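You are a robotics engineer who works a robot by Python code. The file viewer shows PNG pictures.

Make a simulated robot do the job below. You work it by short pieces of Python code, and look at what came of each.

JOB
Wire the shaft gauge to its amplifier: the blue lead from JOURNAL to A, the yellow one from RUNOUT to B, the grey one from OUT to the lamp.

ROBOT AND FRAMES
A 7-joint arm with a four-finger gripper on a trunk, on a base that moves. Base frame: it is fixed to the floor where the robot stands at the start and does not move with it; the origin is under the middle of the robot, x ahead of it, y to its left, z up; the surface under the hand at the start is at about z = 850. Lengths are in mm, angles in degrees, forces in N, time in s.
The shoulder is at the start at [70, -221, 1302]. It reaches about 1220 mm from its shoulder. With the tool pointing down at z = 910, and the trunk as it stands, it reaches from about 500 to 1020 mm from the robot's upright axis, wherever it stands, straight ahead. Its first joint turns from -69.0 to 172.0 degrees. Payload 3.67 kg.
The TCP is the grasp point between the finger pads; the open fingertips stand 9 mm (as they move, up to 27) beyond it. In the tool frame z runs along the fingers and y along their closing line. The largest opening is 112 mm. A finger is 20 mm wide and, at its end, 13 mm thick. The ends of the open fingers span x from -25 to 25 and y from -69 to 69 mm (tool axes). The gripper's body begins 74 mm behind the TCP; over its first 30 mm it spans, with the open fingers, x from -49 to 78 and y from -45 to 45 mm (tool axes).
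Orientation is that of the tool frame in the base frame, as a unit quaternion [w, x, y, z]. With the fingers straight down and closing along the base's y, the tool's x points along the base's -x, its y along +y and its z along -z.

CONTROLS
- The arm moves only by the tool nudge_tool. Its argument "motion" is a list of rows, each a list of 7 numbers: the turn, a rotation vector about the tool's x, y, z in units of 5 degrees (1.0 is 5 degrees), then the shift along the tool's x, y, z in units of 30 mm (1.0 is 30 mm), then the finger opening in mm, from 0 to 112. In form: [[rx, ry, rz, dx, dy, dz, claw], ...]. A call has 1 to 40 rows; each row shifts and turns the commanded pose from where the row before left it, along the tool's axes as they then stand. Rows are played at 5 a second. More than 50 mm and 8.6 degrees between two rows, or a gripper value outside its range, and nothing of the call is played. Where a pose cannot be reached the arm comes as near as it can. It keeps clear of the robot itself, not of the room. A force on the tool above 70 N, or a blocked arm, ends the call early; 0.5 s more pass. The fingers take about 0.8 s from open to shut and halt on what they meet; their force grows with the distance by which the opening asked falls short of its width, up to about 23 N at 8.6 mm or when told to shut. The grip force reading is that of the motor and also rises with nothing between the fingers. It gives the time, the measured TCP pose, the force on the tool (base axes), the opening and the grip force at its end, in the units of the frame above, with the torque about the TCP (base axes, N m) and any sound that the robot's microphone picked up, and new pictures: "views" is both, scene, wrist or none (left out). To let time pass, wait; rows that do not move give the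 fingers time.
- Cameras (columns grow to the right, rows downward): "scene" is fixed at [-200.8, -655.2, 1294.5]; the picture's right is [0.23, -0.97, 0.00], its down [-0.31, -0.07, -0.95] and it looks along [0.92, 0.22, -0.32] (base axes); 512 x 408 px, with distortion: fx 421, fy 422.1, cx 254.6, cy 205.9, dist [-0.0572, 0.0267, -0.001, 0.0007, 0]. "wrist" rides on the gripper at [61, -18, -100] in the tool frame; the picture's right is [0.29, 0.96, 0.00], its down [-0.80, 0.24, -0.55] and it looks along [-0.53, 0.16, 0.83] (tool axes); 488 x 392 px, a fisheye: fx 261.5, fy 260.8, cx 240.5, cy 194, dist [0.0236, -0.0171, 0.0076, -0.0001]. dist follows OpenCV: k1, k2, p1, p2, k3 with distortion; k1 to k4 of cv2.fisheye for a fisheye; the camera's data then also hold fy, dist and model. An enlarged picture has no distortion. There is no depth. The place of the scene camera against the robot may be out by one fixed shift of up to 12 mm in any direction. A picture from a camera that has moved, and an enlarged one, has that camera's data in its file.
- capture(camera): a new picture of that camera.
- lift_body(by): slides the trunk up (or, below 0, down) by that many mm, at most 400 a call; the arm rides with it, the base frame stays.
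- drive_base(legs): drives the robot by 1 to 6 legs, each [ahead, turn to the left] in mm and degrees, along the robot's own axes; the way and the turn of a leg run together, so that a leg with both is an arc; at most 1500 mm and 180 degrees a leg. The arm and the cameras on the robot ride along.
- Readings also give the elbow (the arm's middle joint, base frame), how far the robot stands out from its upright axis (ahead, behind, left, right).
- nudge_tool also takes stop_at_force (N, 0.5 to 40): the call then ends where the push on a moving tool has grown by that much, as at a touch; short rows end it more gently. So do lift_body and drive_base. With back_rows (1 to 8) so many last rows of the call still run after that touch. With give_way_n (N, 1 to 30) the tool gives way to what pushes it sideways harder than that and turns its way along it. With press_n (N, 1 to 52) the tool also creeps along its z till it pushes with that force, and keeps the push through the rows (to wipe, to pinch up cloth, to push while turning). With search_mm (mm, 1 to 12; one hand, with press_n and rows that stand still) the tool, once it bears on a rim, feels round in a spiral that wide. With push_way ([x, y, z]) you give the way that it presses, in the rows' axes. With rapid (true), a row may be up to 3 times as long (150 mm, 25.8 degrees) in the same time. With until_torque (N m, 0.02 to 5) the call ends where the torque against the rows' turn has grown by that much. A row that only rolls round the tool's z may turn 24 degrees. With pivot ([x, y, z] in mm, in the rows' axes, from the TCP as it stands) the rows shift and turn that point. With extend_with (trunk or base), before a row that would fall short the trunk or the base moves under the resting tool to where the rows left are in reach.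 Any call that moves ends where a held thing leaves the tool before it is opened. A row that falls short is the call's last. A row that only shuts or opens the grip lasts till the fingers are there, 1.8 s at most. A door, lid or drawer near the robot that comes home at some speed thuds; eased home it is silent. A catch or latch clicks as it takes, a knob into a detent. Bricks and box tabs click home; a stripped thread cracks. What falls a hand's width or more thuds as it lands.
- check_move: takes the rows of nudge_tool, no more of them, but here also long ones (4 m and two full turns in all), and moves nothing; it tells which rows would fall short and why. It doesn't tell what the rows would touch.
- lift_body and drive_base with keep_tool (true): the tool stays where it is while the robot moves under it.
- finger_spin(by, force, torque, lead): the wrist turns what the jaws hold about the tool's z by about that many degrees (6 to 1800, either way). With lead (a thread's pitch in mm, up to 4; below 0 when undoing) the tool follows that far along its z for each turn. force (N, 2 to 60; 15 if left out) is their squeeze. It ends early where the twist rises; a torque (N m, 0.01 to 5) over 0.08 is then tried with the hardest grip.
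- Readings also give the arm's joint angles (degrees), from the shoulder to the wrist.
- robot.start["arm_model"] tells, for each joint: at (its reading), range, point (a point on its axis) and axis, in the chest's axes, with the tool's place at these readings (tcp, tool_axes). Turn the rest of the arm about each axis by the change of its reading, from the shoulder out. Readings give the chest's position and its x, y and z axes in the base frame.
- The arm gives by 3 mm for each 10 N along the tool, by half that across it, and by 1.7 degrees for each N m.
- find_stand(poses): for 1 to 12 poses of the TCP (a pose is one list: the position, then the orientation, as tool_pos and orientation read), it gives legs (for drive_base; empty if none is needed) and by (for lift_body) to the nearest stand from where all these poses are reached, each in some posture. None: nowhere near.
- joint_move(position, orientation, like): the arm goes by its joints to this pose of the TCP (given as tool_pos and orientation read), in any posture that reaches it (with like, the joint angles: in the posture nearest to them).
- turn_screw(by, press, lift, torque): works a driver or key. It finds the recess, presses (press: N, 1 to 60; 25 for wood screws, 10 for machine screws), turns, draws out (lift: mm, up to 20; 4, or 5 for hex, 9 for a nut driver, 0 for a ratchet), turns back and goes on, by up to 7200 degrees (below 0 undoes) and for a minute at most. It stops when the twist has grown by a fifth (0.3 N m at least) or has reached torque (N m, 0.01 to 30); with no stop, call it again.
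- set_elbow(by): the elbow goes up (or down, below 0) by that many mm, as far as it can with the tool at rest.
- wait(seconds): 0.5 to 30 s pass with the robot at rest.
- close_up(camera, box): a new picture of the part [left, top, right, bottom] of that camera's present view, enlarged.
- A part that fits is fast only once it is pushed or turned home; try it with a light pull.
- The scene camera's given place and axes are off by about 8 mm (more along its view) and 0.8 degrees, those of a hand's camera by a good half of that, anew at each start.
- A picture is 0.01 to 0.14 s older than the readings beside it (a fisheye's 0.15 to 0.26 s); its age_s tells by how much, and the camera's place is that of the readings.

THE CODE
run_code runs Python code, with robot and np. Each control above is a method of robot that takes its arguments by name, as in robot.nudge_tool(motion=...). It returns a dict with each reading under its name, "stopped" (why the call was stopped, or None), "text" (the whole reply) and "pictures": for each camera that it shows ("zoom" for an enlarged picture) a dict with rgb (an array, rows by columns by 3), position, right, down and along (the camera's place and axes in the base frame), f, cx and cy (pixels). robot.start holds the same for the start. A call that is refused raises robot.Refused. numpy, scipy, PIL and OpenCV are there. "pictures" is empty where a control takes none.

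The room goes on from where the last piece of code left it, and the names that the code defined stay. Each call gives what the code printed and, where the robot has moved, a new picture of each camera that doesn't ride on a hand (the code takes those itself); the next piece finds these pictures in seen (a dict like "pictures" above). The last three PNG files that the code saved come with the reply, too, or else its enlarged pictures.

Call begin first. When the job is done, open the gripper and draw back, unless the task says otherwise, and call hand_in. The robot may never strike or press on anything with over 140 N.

Request:
begin()

```text
The code runs in /workdir/runs/start0.
time: 0.0
tool_pos: [426.8, -599.2, 1192.8]
orientation: [0.0, 0.0, 1.0, 0.0]
ft_force: [0.4, 0.8, 0.8]
moment: [0.0, -0.01, 0.03]
grip_width: 111.8
grip_force: 0.0
joint angles: [161.1, 8.7, -48.3, 124.7, 14.0, -37.1, -59.5]
elbow: [258.3, -326.9, 1778.3]
trunk travel left (down, up): [-750.0, 90.0]
robot x, y, heading: [-0.7, 0.8, -0.1]
stands out: [493.0, 280.0, 300.0, 676.0]
chest position: [-0.3, -1.0, 1301.6]
chest axes: [[1.0, 0.0, -0.0001], [0.0, 1.0, 0.0005], [0.0001, -0.0005, 1.0]]
at 0 s; pictures: scene
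```

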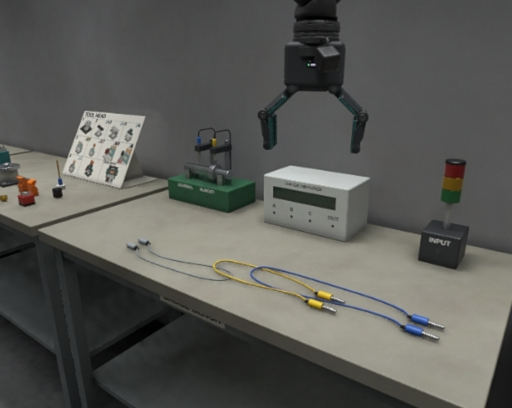

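```python
import numpy as np, cv2
from PIL import Image
print(robot.start.keys())
print(robot.start["arm_model"])
for k,v in robot.start["pictures"].items():
    print(k,{a:b for a,b in v.items() if a!='rgb'})
r=robot.capture(camera="wrist")
print(r["text"])
p=r["pictures"]["wrist"]
print({a:b for a,b in p.items() if a!='rgb'})
Image.fromarray(p["rgb"]).resize((976,784),Image.LANCZOS).save("w.png")
r=robot.close_up(camera="scene",box=[150,110,390,260])
print({a:b for a,b in r["pictures"]["zoom"].items() if a!='rgb'}, r["pictures"]["zoom"]["rgb"].shape)
Image.fromarray(r["pictures"]["zoom"]["rgb"]).save("z1.png")
r=robot.close_up(camera="scene",box=[110,210,460,360])
Image.fromarray(r["pictures"]["zoom"]["rgb"]).save("z2.png")
```

```text
dict_keys(['stopped', 'text', 'time', 'tool_pos', 'orientation', 'ft_force', 'moment', 'grip_width', 'grip_force', 'joint angles', 'elbow', 'trunk travel left (down, up)', 'robot x, y, heading', 'stands out', 'chest position', 'chest axes', 'pictures', 'arm_model'])
{'at': [161.11, 8.73, -48.26, 124.69, 14.0, -37.09, -59.55], 'range': [[-66.0, 170.0], [-23.0, 147.0], [-147.0, 147.0], [2.0, 144.0], [-164.0, 164.0], [-115.0, 115.0], [-172.0, 172.0]], 'point': [[69.9, -135.6, 0.2], [69.9, -220.9, 0.2], [119.8, -244.5, 146.1], [257.9, -326.5, 474.8], [326.8, -426.4, 373.7], [426.6, -596.2, 113.5], [426.6, -596.3, 58.5]], 'axis': [[0.0, -1.0, 0.0005], [0.9462, -0.0002, -0.3237], [0.3199, -0.1514, 0.9353], [0.7387, 0.658, -0.1462], [0.3058, -0.5204, -0.7973], [-0.8621, -0.5068, 0.0002], [0.0002, -0.0006, -1.0]], 'slides': [False, False, False, False, False, False, False], 'tcp': [426.7, -596.4, -108.0], 'tool_axes': [[-1.0, 0.0, -0.0002], [0.0, 1.0, -0.0006], [0.0002, -0.0006, -1.0]]}
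scene {'position': array([-200.8, -655.2, 1294.5]), 'right': array([ 0.2275, -0.9738,  0.    ]), 'down': array([-0.3147, -0.0735, -0.9463]), 'along': array([ 0.9215,  0.2153, -0.3232]), 'f': 421.0, 'cx': 254.6, 'cy': 205.9, 'fy': 422.1, 'dist': array([-0.0572,  0.0267, -0.001 ,  0.0007,  0.    ]), 'model': 'radial', 'age_s': 0.041}
wrist {'position': array([ 365.5, -614.1, 1292.2]), 'right': array([-0.2885,  0.9575, -0.0012]), 'down': array([0.7972, 0.2408, 0.5534]), 'along': array([ 0.5302,  0.1588, -0.8329]), 'f': 261.5, 'cx': 240.5, 'cy': 194.0, 'fy': 260.8, 'dist': array([ 0.0236, -0.0171,  0.0076, -0.0001]), 'model': 'fisheye', 'age_s': 0.242}
taken
{'position': array([ 365.5, -614.1, 1292.2]), 'right': array([-0.2885,  0.9575, -0.0012]), 'down': array([0.7972, 0.2408, 0.5534]), 'along': array([ 0.5302,  0.1588, -0.8329]), 'f': 261.5, 'cx': 240.5, 'cy': 194.0, 'fy': 260.8, 'dist': array([ 0.0236, -0.0171,  0.0076, -0.0001]), 'model': 'fisheye', 'age_s': 0.242}
{'position': array([-200.8, -655.2, 1294.5]), 'right': array([ 0.2275, -0.9738,  0.    ]), 'down': array([-0.3147, -0.0735, -0.9463]), 'along': array([ 0.9215,  0.2153, -0.3232]), 'f': 892.1, 'cx': 223.0, 'cy': 249.1, 'age_s': 0.041} (410, 512, 3)
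at 0 s; pictures: w.png, z1.png, z2.png
```

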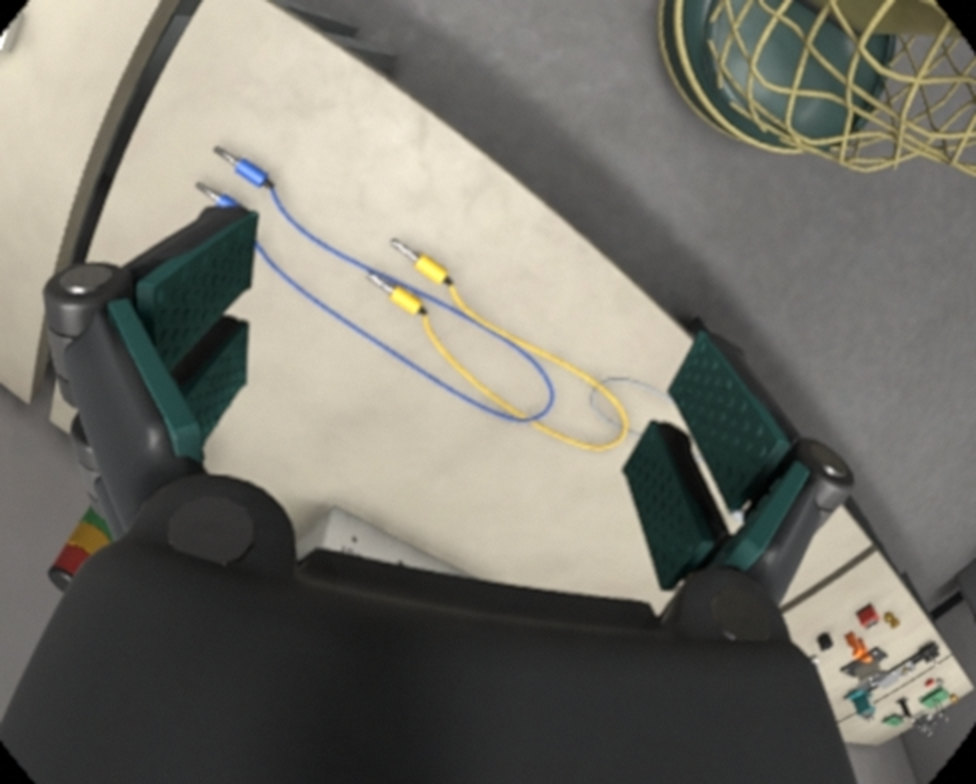

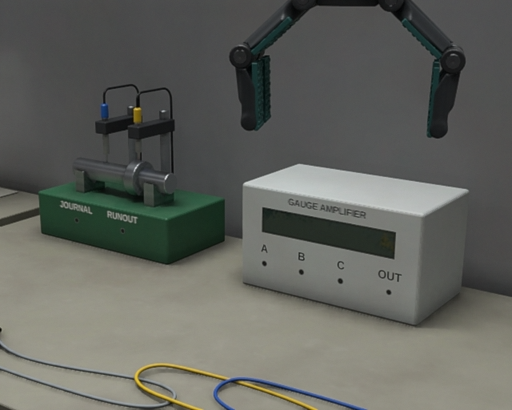

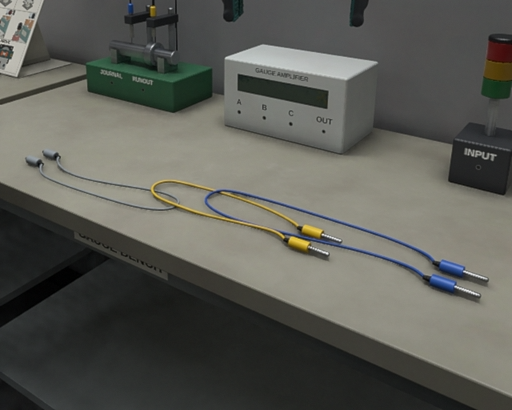

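```python
from scipy.spatial.transform import Rotation as Rot
def camR(p): return np.array([p['right'],p['down'],p['along']]).T
def ray(p,u,v):
    K=np.array([[p['f'],0,p['cx']],[0,p.get('fy',p['f']),p['cy']],[0,0,1.]])
    pt=np.array([[[u,v]]],float)
    m=p.get('model')
    if m=='fisheye':
        xd=(u-p['cx'])/p['f']; yd=(v-p['cy'])/p['fy']; td=np.hypot(xd,yd); k=p['dist']; t=td
        for _ in range(20):
            t=td/(1+k[0]*t**2+k[1]*t**4+k[2]*t**6+k[3]*t**8)
        d=np.array([np.sin(t)*xd/max(td,1e-9),np.sin(t)*yd/max(td,1e-9),np.cos(t)])
    else:
        if m=='radial': x,y=cv2.undistortPoints(pt,K,np.array(p['dist']))[0,0]
        else: x,y=(u-p['cx'])/p['f'],(v-p['cy'])/p.get('fy',p['f'])
        d=np.array([x,y,1.])
    d=camR(p)@d
    return np.array(p['position'],float),d/np.linalg.norm(d)
def onz(p,u,v,z):
    o,d=ray(p,u,v); return o+d*(z-o[2])/d[2]
def proj(p,X):
    c=np.linalg.inv(camR(p))@(np.array(X,float)-p['position'])
    m=p.get('model')
    if m=='fisheye':
        r=np.hypot(c[0],c[1]); t=np.arctan2(r,c[2]); k=p['dist']
        td=t*(1+k[0]*t**2+k[1]*t**4+k[2]*t**6+k[3]*t**8)
        return np.array([p['cx']+p['f']*td*c[0]/r,p['cy']+p['fy']*td*c[1]/r])
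    x,y=c[0]/c[2],c[1]/c[2]
    if m=='radial':
        k=p['dist']; r2=x*x+y*y; s=1+k[0]*r2+k[1]*r2*r2
        x,y=x*s+2*k[2]*x*y+k[3]*(r2+2*x*x), y*s+k[2]*(r2+2*y*y)+2*k[3]*x*y
    return np.array([p['cx']+p['f']*x,p['cy']+p.get('fy',p['f'])*y])
def tri(rays):
    A=np.zeros((3,3));b=np.zeros(3)
    for o,d in rays:
        M=np.eye(3)-np.outer(d,d);A+=M;b+=M@o
    X=np.linalg.solve(A,b)
    return X,[round(float(np.linalg.norm(np.cross(X-o,d))),2) for o,d in rays]
def zoom(cam,box,name=None,s=2):
    r=robot.close_up(camera=cam,box=[int(b) for b in box]); p=r['pictures']['zoom']
    if name: save(p,name,s)
    return p
def save(p,name,s=2):
    im=Image.fromarray(p['rgb']); im.resize((im.width*s,im.height*s),Image.BICUBIC).save(name)
np.set_printoptions(precision=2,suppress=True)
S0=robot.start['pictures']['scene']
Zg=zoom('scene',[165,150,260,226],'z1.png')
Za=zoom('scene',[260,160,370,248],'z2.png')
Zl=zoom('scene',[395,200,485,272],'z3.png')
for n,(u,v) in dict(edgeL=(39,231),edgeR=(490,400),g1=(168,203),g2=(229,212),g3=(255,201),a1=(264,221),a2=(345,241),a3=(366,224),l1=(419,261),l2=(457,269),l3=(464,255),b1=(413,329),b2=(419,319),y1=(315,303),y2=(324,295),gr1=(132,247),gr2=(144,242)).items():
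    print(n,onz(S0,u,v,850))
```

```text
edgeL [715.1  182.35 850.  ]
edgeR [ 321.08 -872.77  850.  ]
g1 [1029.63  -70.42  850.  ]
g2 [ 990.81 -294.37  850.  ]
g3 [1116.65 -348.78  850.  ]
a1 [ 938.67 -417.52  850.  ]
a2 [ 842.82 -655.75  850.  ]
a3 [ 981.7  -711.93  850.  ]
l1 [ 761.25 -831.73  850.  ]
l2 [ 736.81 -912.2   850.  ]
l3 [ 820.   -945.31  850.  ]
b1 [ 474.1  -785.77  850.  ]
b2 [ 508.86 -800.25  850.  ]
y1 [ 522.28 -607.59  850.  ]
y2 [ 556.42 -622.48  850.  ]
gr1 [ 679.7  -127.96  850.  ]
gr2 [ 715.86 -143.14  850.  ]
at 0 s; pictures: z1.png, z2.png, z3.png
```

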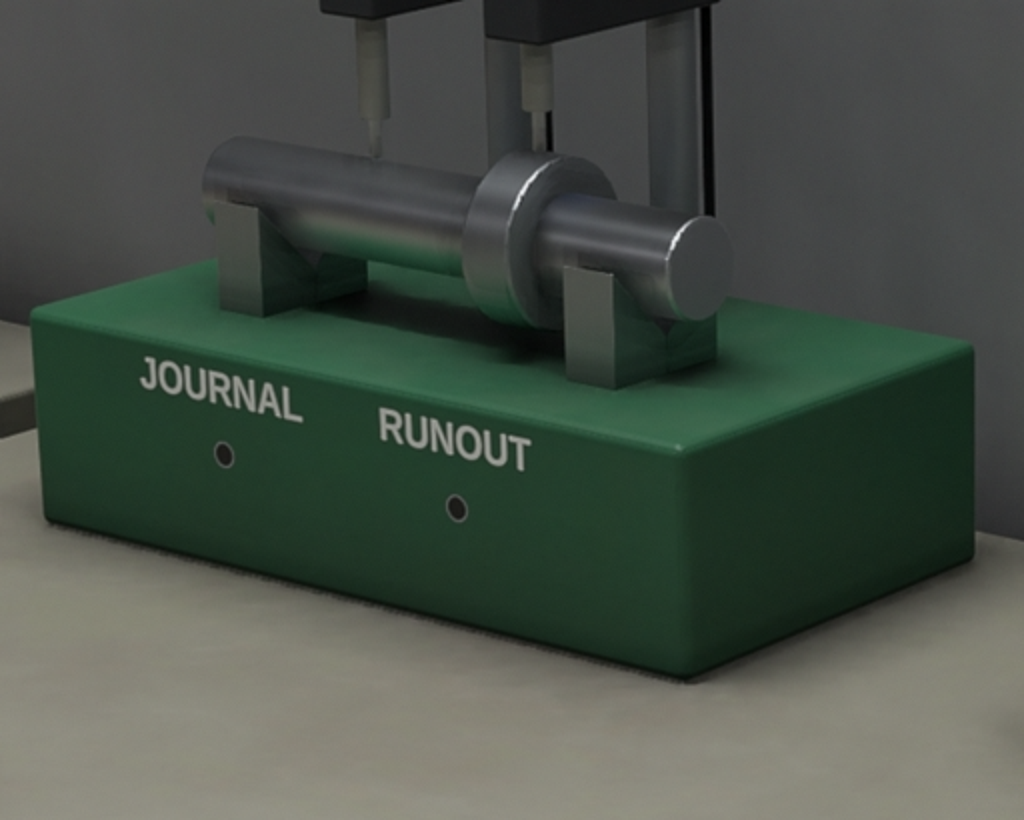

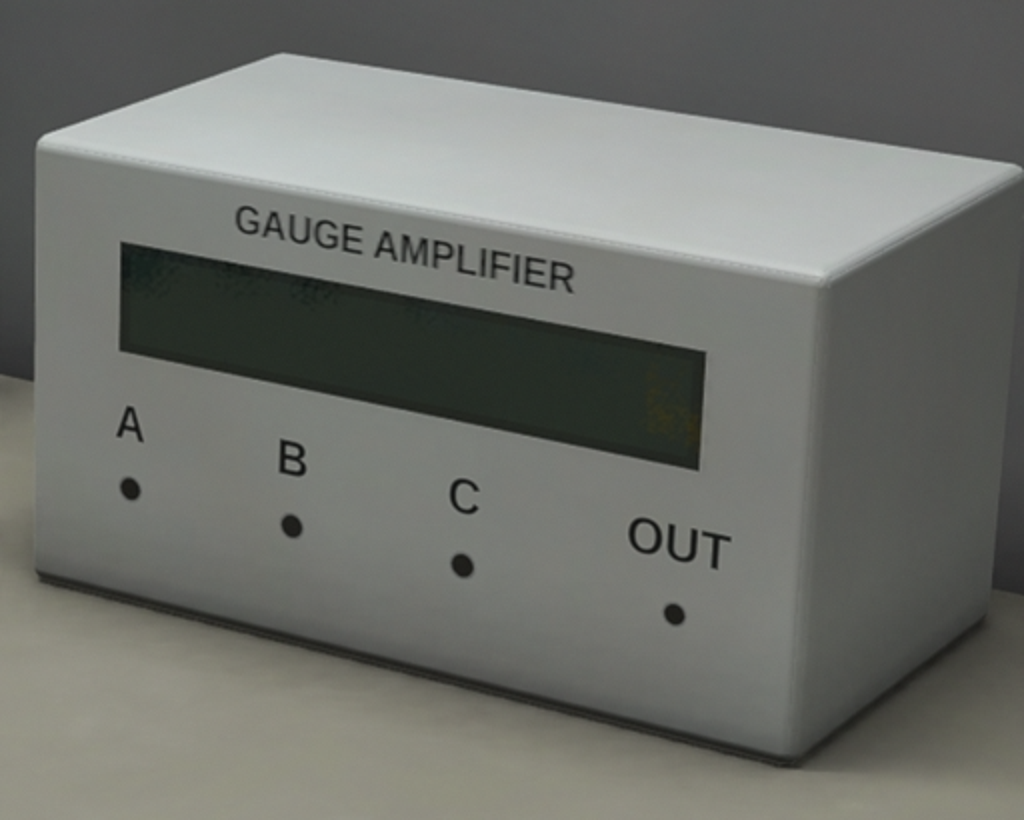

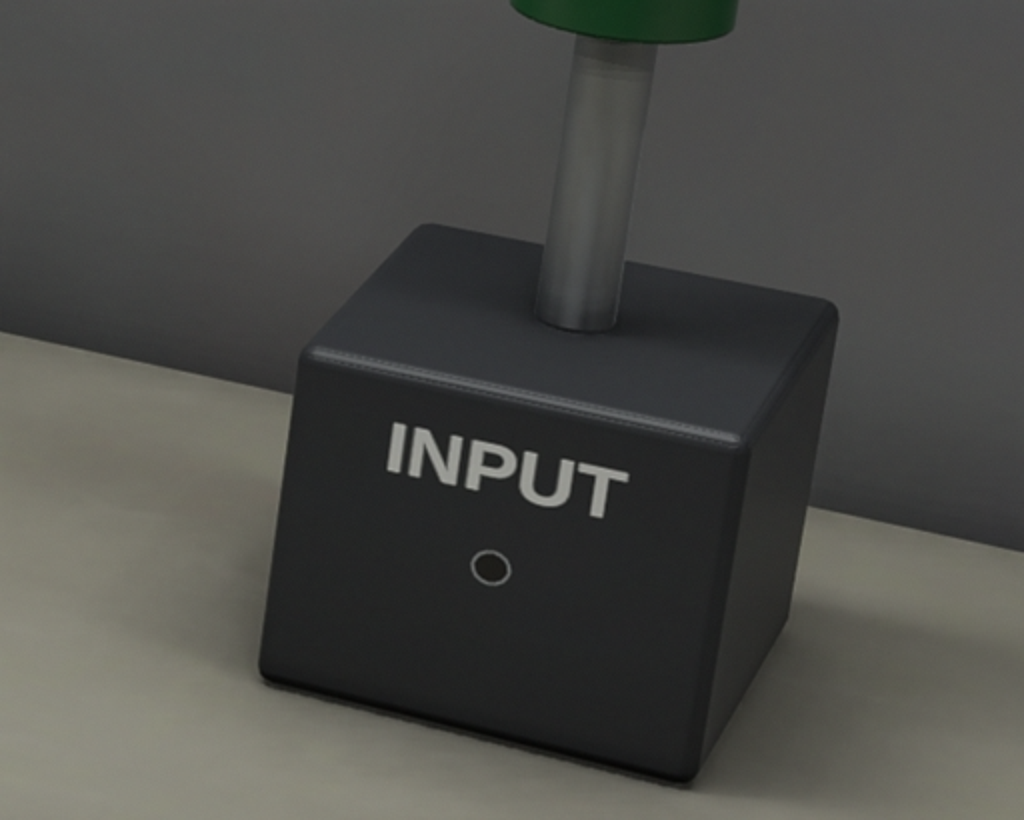

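```python
Zb=zoom('scene',[390,300,455,352],'z1.png')
Zgr=zoom('scene',[105,220,170,272],'z2.png')
Zy=zoom('scene',[290,275,355,327],'z3.png')
```

```text
at 0 s; pictures: z1.png, z2.png, z3.png
```

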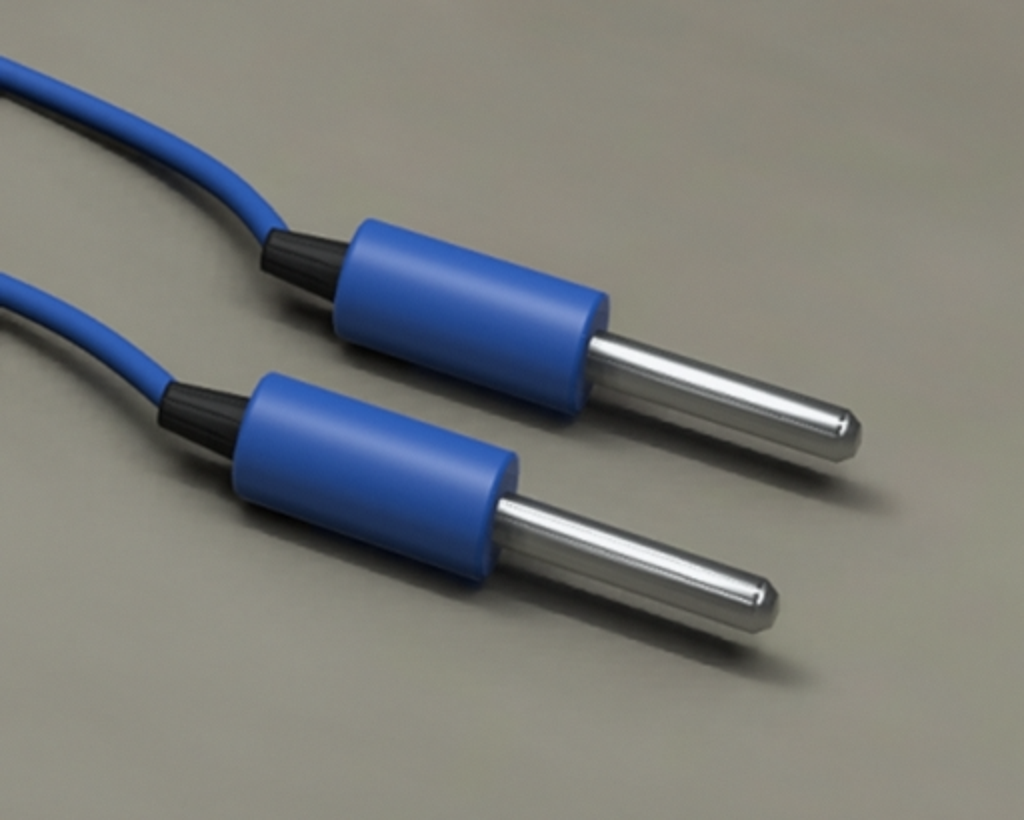

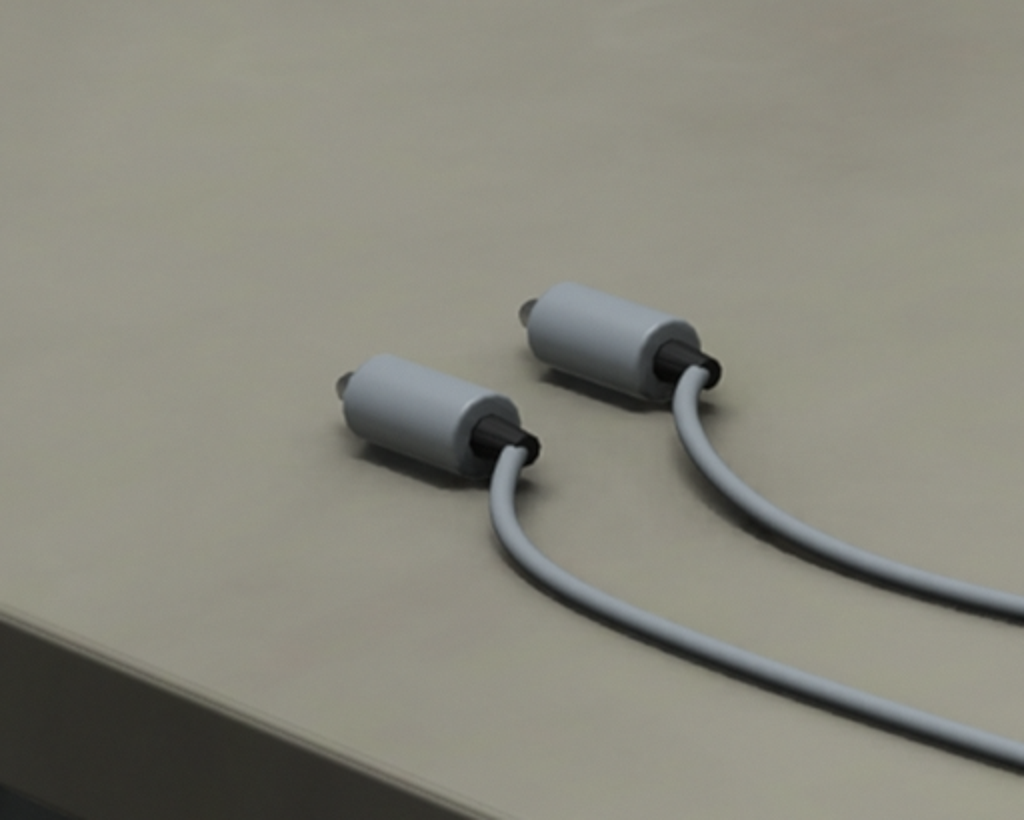

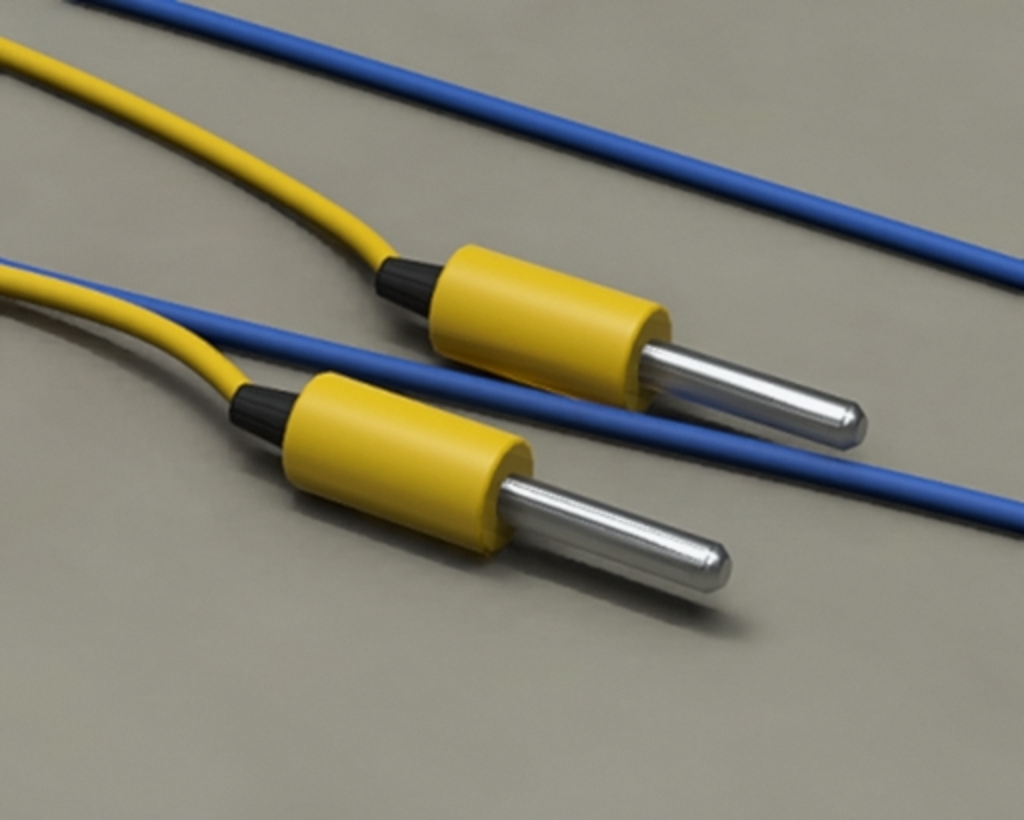

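```python
_=zoom('scene',[235,30,395,160],'z1.png')
Wb=zoom('wrist',[80,55,160,120],'z2.png')
Wy=zoom('wrist',[175,105,335,235],'z3.png')
```

```text
at 0 s; pictures: z1.png, z2.png, z3.png
```

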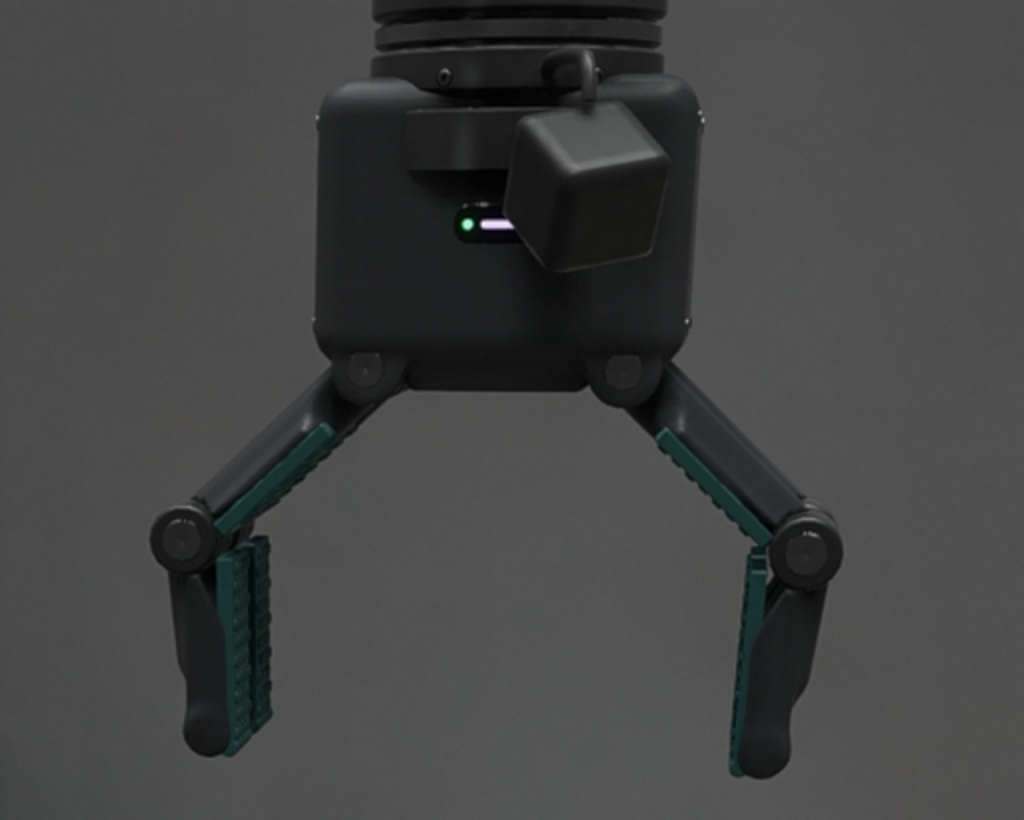

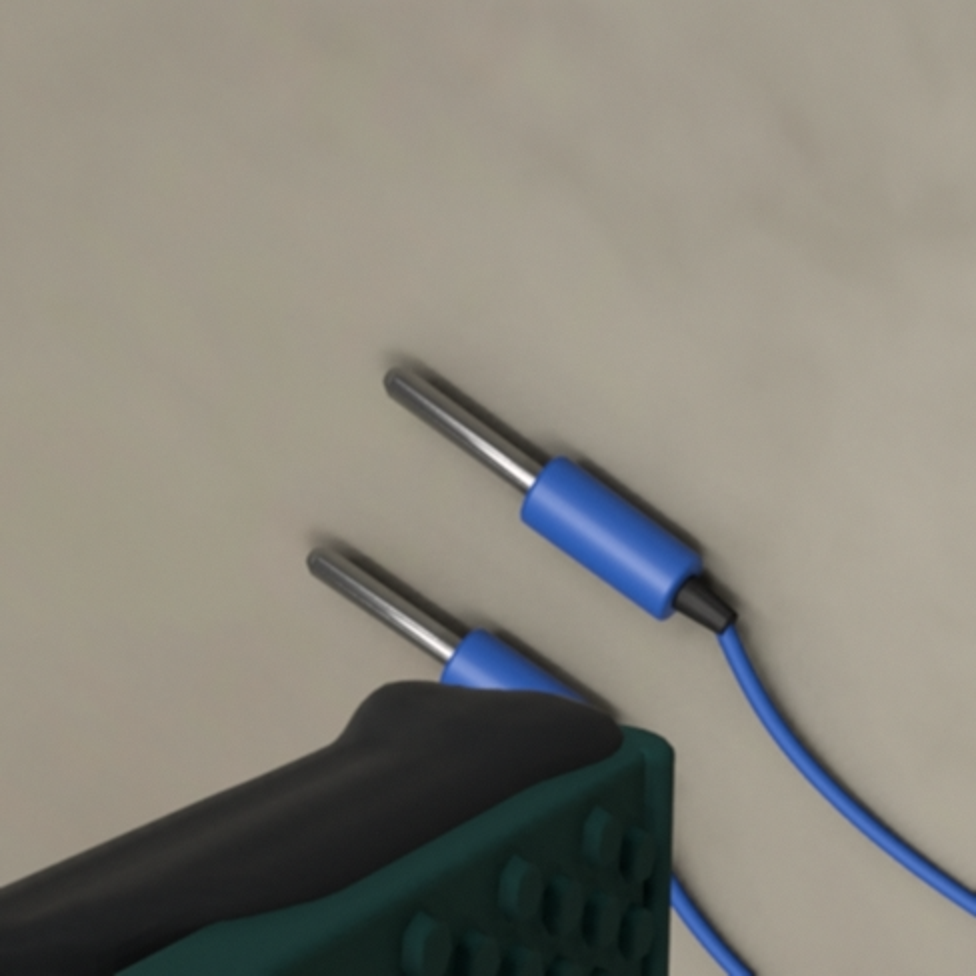

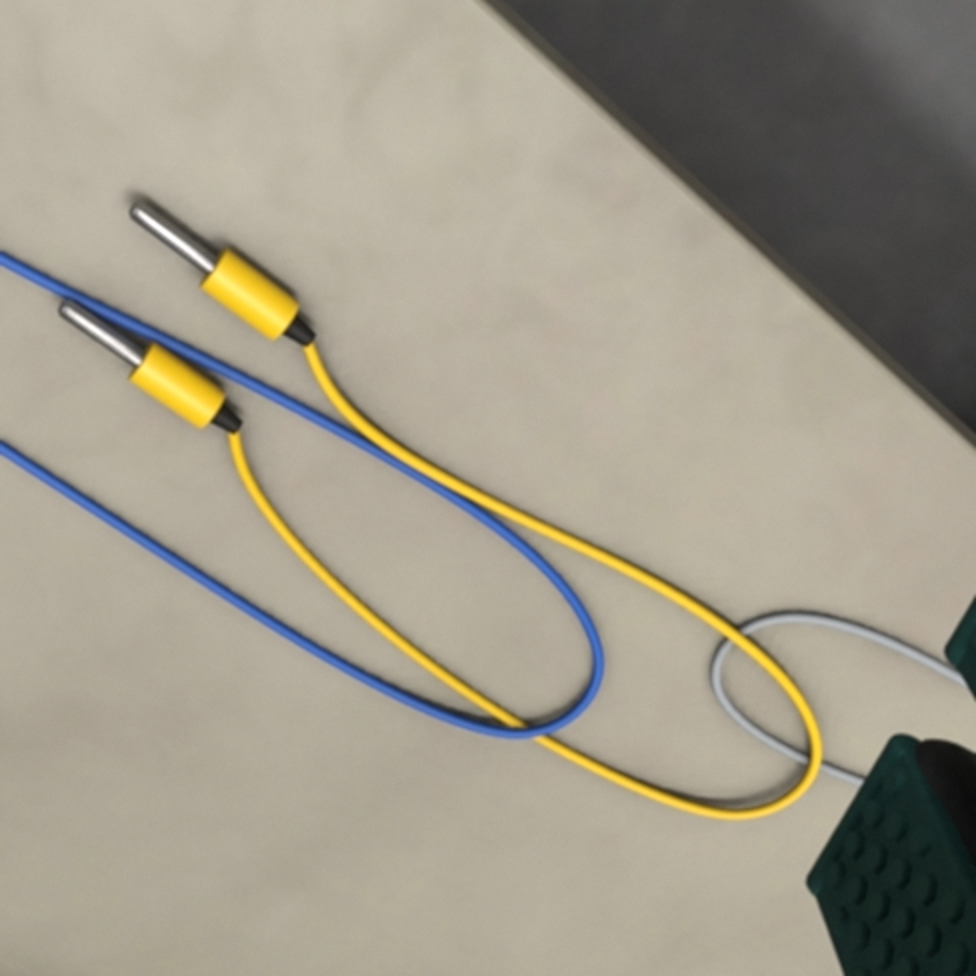

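```python
def Rdown(head,tilt=0,roll=0):
    # tool -x points along heading; tilt>0: fingers point forward-down
    R0=np.diag([-1.,1,-1])
    return Rot.from_euler('z',head,degrees=True).as_matrix()@Rot.from_euler('x',roll,degrees=True).as_matrix()@Rot.from_euler('y',-tilt,degrees=True).as_matrix()@R0
def q_of(R):
    q=Rot.from_matrix(R).as_quat(); return [q[3],q[0],q[1],q[2]]
def R_of(q): return Rot.from_quat([q[1],q[2],q[3],q[0]]).as_matrix()
print(Rdown(0,30))
poses=[[985,-145,900]+q_of(Rdown(-10)),[900,-450,905]+q_of(Rdown(-22)),[720,-860,910]+q_of(Rdown(-17)),[474,-785,877]+q_of(Rdown(-110)),[680,-128,877]+q_of(Rdown(70))]
print(robot.find_stand(poses=[[float(a) for a in p] for p in poses])['text'])
for nm,Z,pts in [('blue',Zb,[(345,280),(592,355),(860,437)]),('yel',Zy,[(440,297),(655,360),(866,425)]),('grey',Zgr,[(487,437),(372,392),(338,385)])]:
    P=[onz(Z,u/2,v/2,857) for u,v in pts]; print(nm,P,np.linalg.norm(P[1]-P[0]),np.linalg.norm(P[2]-P[1]))
# amplifier
def onplane(p,u,v,P0,n):
    o,d=ray(p,u,v); return o+d*((P0-o)@n)/(d@n)
for nm,Z,a,b,pts in [('amp',Za,(38,582),(792,768),[(130,489),(291,526),(462,565),(674,614),(40,140),(822,278)]),('gauge',Zg,(45,524),(688,682),[(224,455),(457,508),(33,310),(680,448)]),('lamp',Zl,(260,680),(692,784),[(490,567),(303,352),(742,440)])]:
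    A=onz(Z,a[0]/2,a[1]/2,850);B=onz(Z,b[0]/2,b[1]/2,850);e=(A-B)/np.linalg.norm(A-B);n=np.array([e[1],-e[0],0])
    print(nm,A,B,np.degrees(np.arctan2(n[1],n[0])))
    for u,v in pts: print('   ',onplane(Z,u/2,v/2,A,n))
```

```text
[[-0.87  0.    0.5 ]
 [ 0.    1.    0.  ]
 [-0.5   0.   -0.87]]
legs: [[0.0, -26.6], [167.7, 0.0], [0.0, 26.6]]
by: 0.0
blue [array([ 498.65, -786.01,  857.  ]), array([ 489.27, -812.1 ,  857.  ]), array([ 479.35, -839.3 ,  857.  ])] 27.727362281336887 28.948961948803202
yel [array([ 545.94, -611.01,  857.  ]), array([ 536.77, -638.77,  857.  ]), array([ 527.33, -665.13,  857.  ])] 29.240303740184334 27.996266545703705
grey [array([ 663.3 , -148.15,  857.  ]), array([ 675.07, -121.26,  857.  ]), array([ 676.34, -114.43,  857.  ])] 29.35539896174198 6.944807665234199
amp [ 925.29 -420.76  850.  ] [ 831.87 -656.68  850.  ] -21.601643273413558
    [ 912.91 -452.03  888.08]
    [ 891.9  -505.08  887.98]
    [ 870.74 -558.53  887.97]
    [ 846.   -620.99  887.76]
    [ 925.48 -420.27  993.75]
    [ 832.62 -654.79  993.07]
gauge [1074.55  -54.27  850.  ] [ 978.38 -297.23  850.  ] -21.593222045159177
    [1044.76 -129.52  887.2 ]
    [1010.04 -217.24  887.19]
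    [1074.08  -55.45  921.09]
    [ 978.79 -296.2   920.51]
lamp [ 762.69 -829.54  850.  ] [ 732.5  -909.16  850.  ] -20.76525935248875
    [ 748.04 -868.18  887.24]
    [ 762.89 -829.02  925.6 ]
    [ 733.13 -907.51  925.9 ]
at 0 s; pictures: scene
```

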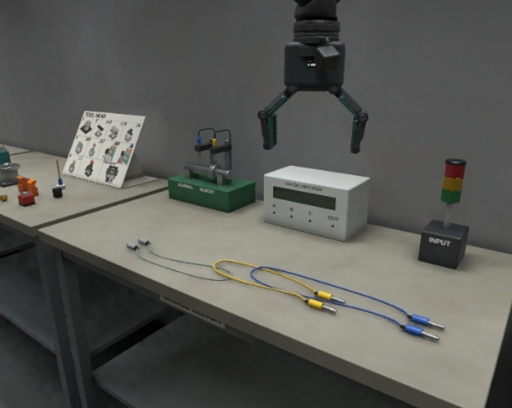

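```python
r=robot.drive_base(legs=[[0,-20],[160,0],[0,20]])
print(r['text'])
for k,v in r["pictures"].items():
    print(k,{a:b for a,b in v.items() if a!='rgb'})
LAST=r
```

```text
time: 3.9
tool_pos: [567.4, -657.3, 1191.6]
orientation: [0.0, 0.006, 1.0, 0.0]
ft_force: [1.1, -0.2, -1.0]
moment: [-0.04, 0.03, -0.01]
grip_width: 111.8
grip_force: 0.1
joint angles: [161.1, 8.8, -48.2, 124.7, 13.9, -37.1, -59.5]
elbow: [402.3, -386.1, 1775.0]
trunk travel left (down, up): [-750.0, 90.0]
robot x, y, heading: [147.5, -55.9, -0.7]
stands out: [494.0, 280.0, 300.0, 675.0]
chest position: [148.2, -55.2, 1302.4]
chest axes: [[0.9999, -0.0117, -0.0006], [0.0117, 0.9999, 0.0003], [0.0006, -0.0003, 1.0]]
scene {'position': array([-200.8, -655.2, 1294.5]), 'right': array([ 0.23, -0.97,  0.  ]), 'down': array([-0.31, -0.07, -0.95]), 'along': array([ 0.92,  0.22, -0.32]), 'f': 421.0, 'cx': 254.6, 'cy': 205.9, 'fy': 422.1, 'dist': array([-0.06,  0.03, -0.  ,  0.  ,  0.  ]), 'model': 'radial', 'age_s': 0.026}
at 4 s; pictures: scene
```

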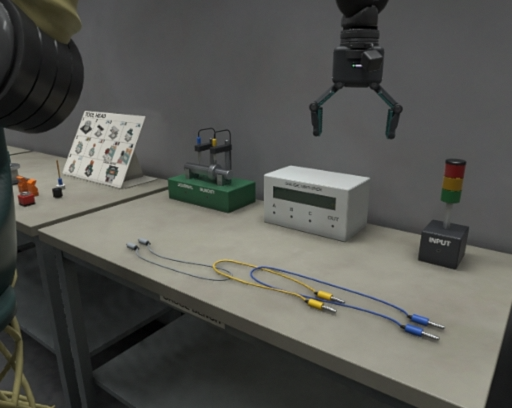

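```python
CLAW=112
def pose(r=None):
    r=r or LAST
    return np.array(r['tool_pos'],float),R_of(r['orientation'])
def rows_between(p0,R0,p1,R1,claw,step=25,astep=6,n=None):
    rv=Rot.from_matrix(R0.T@R1).as_rotvec(degrees=True)
    if n is None: n=int(max(1,np.ceil(np.linalg.norm(p1-p0)/step),np.ceil(np.linalg.norm(rv)/astep)))
    rows=[];R=R0.copy();dR=Rot.from_rotvec(rv/n,degrees=True).as_matrix()
    for i in range(n):
        d=R.T@((p1-p0)/n)
        rows.append([float(a) for a in list(rv/n/5)+list(d/30)]+[float(claw)])
        R=R@dR
    return rows
def brief(r):
    p,R=pose(r)
    f=-R[:,0]
    print('t',r['time'],'pos',p,'head %.1f pitch %.1f roll %.1f'%(np.degrees(np.arctan2(f[1],f[0])),np.degrees(np.arcsin(f[2])),np.degrees(np.arcsin(R[2,1]))),'F',r['ft_force'],'M',r['moment'],'w',r['grip_width'],r['grip_force'],'stop',r['stopped'])
    ex=[l for l in r['text'].split('\n') if not any(l.startswith(k) for k in ['time','tool_pos','orient','ft_force','moment','grip_','joint angles','elbow','trunk tr','robot x','stands','chest'])]
    if ex: print('   ',ex)
def nudge(rows,quiet=False,**k):
    global LAST,CLAW
    r=robot.nudge_tool(motion=rows,**k); LAST=r; CLAW=rows[-1][6]
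    if not quiet or r['stopped']: brief(r)
    return r
def go(p1,R1=None,claw=None,step=25,astep=6,hold=0,quiet=False,**k):
    p0,R0=pose()
    if R1 is None: R1=R0
    if claw is None: claw=CLAW
    rows=rows_between(p0,R0,np.array(p1,float),R1,claw,step,astep)+[[0,0,0,0,0,0,float(claw)]]*hold
    while rows:
        r=nudge(rows[:40],quiet=quiet,**k); rows=rows[40:]
        if r['stopped']: break
    return r
def rel(d,**k): return go(pose()[0]+np.array(d,float),**k)
r=go([520,-720,1080],Rdown(-90),claw=40)
print(r['text'])
pp=proj(S0,pose()[0]+[0,0,70]); print(pp)
Zs=zoom('scene',[pp[0]-85,pp[1]-70,pp[0]+85,pp[1]+70],'z1.png')
```

```text
t 7.4 pos [ 519.3 -719.8 1081.7] head -90.2 pitch -0.2 roll -0.1 F [-0.5, 0.3, 0.1] M [-0.02, -0.02, 0.04] w 40.1 0.0 stop None
    ["joints allow a turn about the tool's z of: [200.0, -230.0]"]
time: 7.4
tool_pos: [519.3, -719.8, 1081.7]
orientation: [-0.002, 0.708, 0.706, 0.001]
ft_force: [-0.5, 0.3, 0.1]
moment: [-0.02, -0.02, 0.04]
grip_width: 40.1
grip_force: 0.0
joint angles: [141.8, 12.6, -57.8, 123.7, 48.9, -35.1, -8.7]
elbow: [534.6, -423.3, 1681.6]
joints allow a turn about the tool's z of: [200.0, -230.0]
trunk travel left (down, up): [-750.0, 90.0]
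robot x, y, heading: [147.4, -55.9, -0.7]
stands out: [483.0, 280.0, 300.0, 721.0]
chest position: [146.5, -55.1, 1302.2]
chest axes: [[0.9999, -0.0124, -0.0001], [0.0124, 0.9999, 0.0002], [0.0001, -0.0002, 1.0]]
[391.01 153.53]
at 7 s; pictures: scene, z1.png
```

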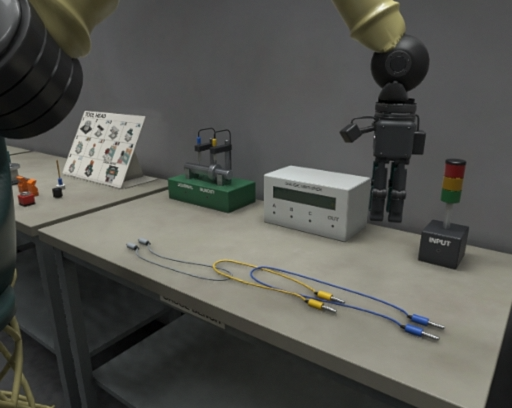

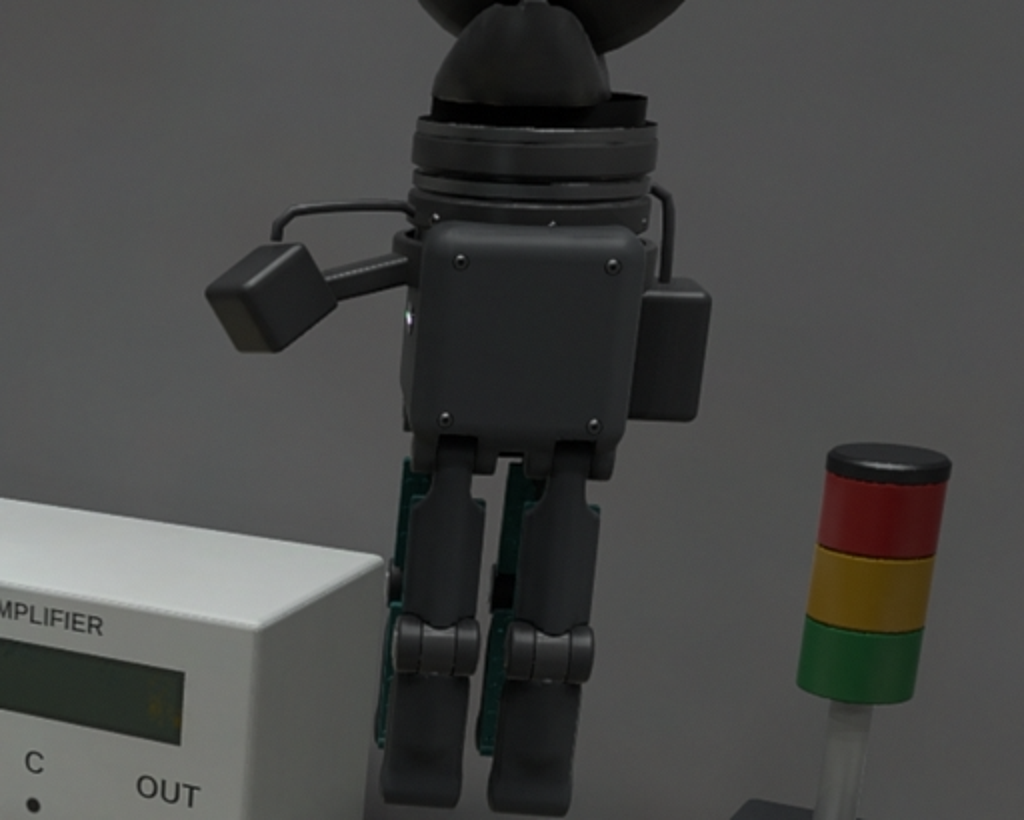

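```python
r=go([520,-655,1190],Rdown(-90),claw=14,hold=3)
pp=proj(S0,pose()[0]+[0,0,50])
P1=pose();Zs1=zoom('scene',[pp[0]-65,pp[1]-55,pp[0]+65,pp[1]+55],'z1.png')
r=go([520,-655,1190],Rdown(-180+0.01),claw=14,hold=3)
P2=pose();Zs2=zoom('scene',[pp[0]-65,pp[1]-55,pp[0]+65,pp[1]+55],'z2.png')
w=robot.capture(camera='wrist')['pictures']['wrist'];save(w,'w.png')
```

```text
t 10.2 pos [ 521.5 -652.5 1191.5] head -89.6 pitch 0.2 roll 0.1 F [0.2, -0.7, -0.4] M [0.03, 0.03, 0.02] w 14.0 0.0 stop None
    ['mean force: [-0.1, 0.18, 0.11]', "joints allow a turn about the tool's z of: [200.0, -210.0]"]
t 14.1 pos [ 518.  -656.2 1188.7] head 179.9 pitch 0.1 roll -0.1 F [0.7, -0.4, 0.9] M [0.0, 0.02, 0.0] w 14.0 0.1 stop None
    ['mean force: [0.21, -0.02, -0.06]', "joints allow a turn about the tool's z of: [110.0, -300.0]"]
at 14 s; pictures: scene, z1.png, z2.png, w.png
```

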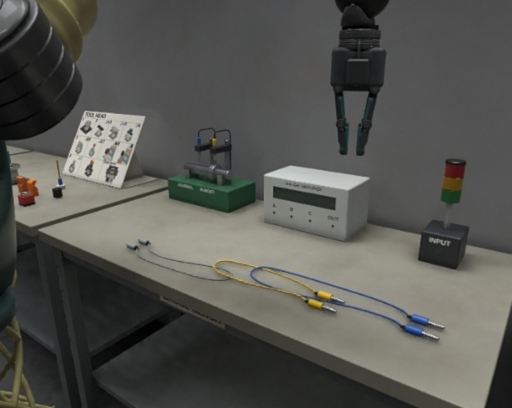

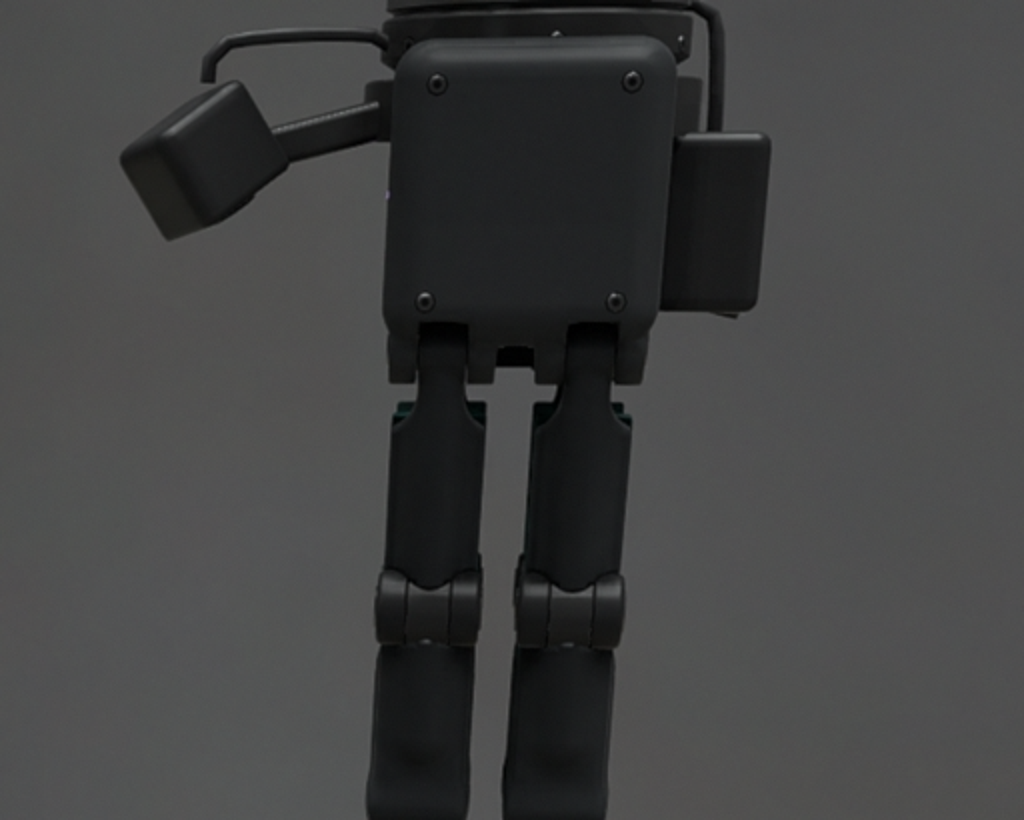

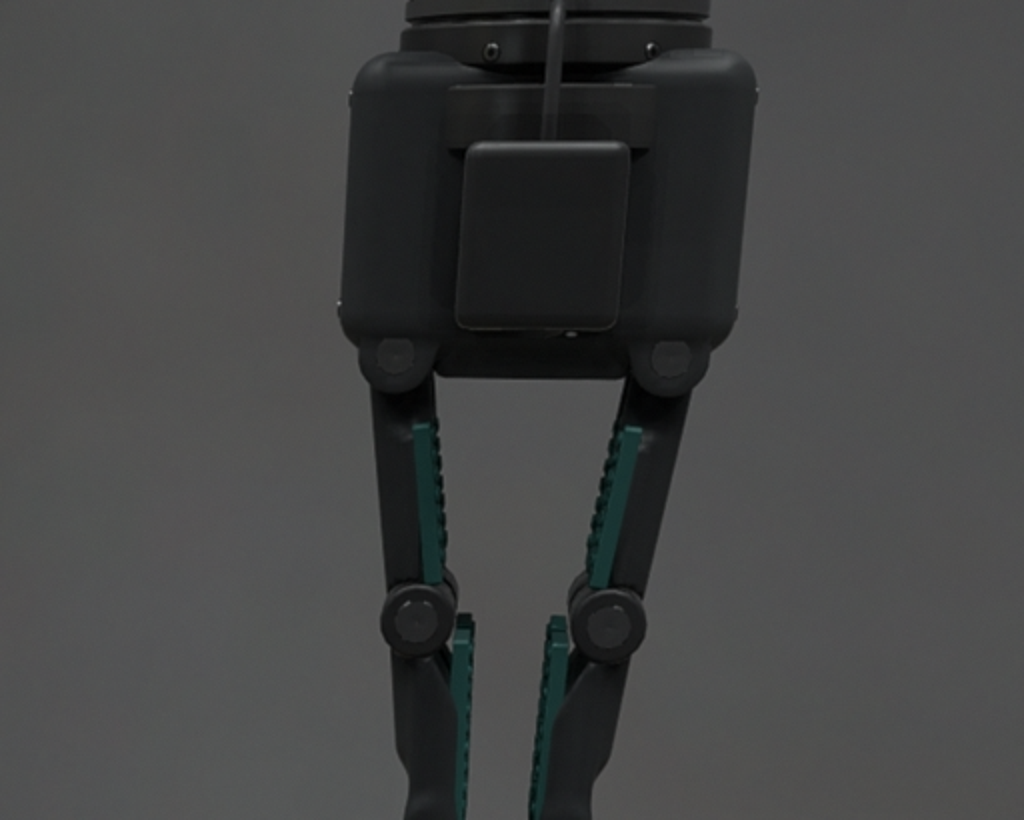

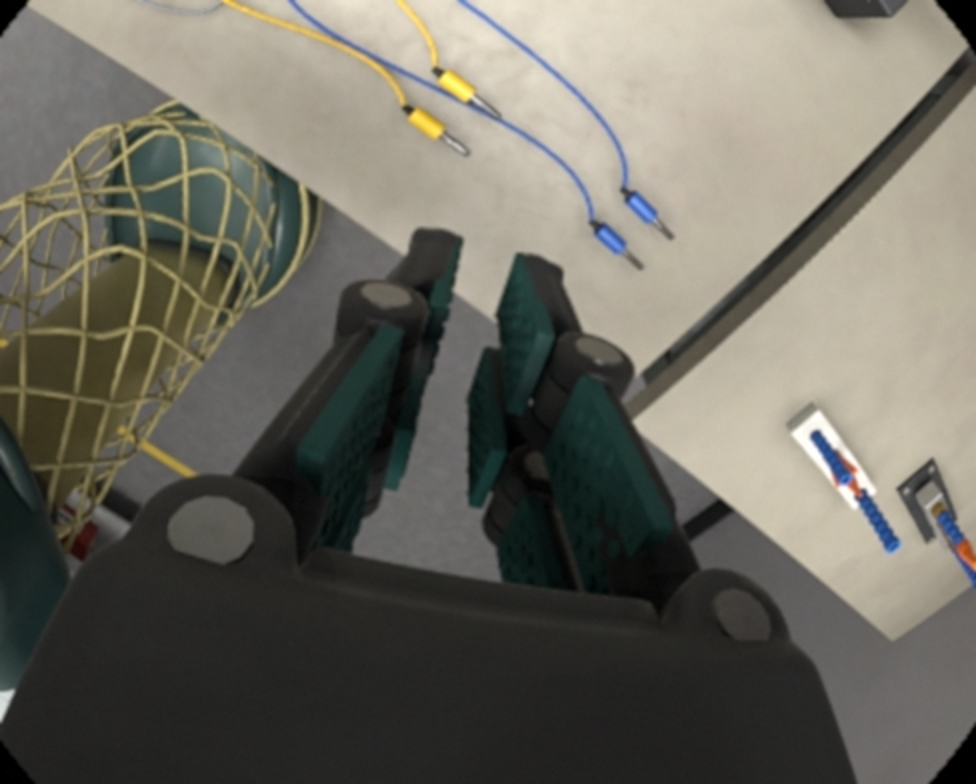

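```python
Zs3=zoom('scene',[320,70,395,165],'z1.png')
p,R=P2
def intool(Z,u,v,x,P=P2):
    p,R=P; X=onplane(Z,u/2,v/2,p+R@np.array([x,0,0]),R[:,0]); return R.T@(X-p)
print('box',intool(Zs2,540,329,-49),intool(Zs2,458,300,-49),intool(Zs2,618,300,-49))
print('knuckles',intool(Zs2,416,621,-26),intool(Zs2,609,626,-26),intool(Zs2,395,356,-27),intool(Zs2,671,358,-27))
```

```text
box [-49.     0.51 -74.61] [-49.   -16.23 -80.08] [-49.    15.38 -80.43]
knuckles [-26.   -20.98 -11.99] [-26.    19.86 -12.3 ] [-27.   -29.08 -67.72] [-27.    27.6  -68.16]
at 14 s; pictures: z1.png
```

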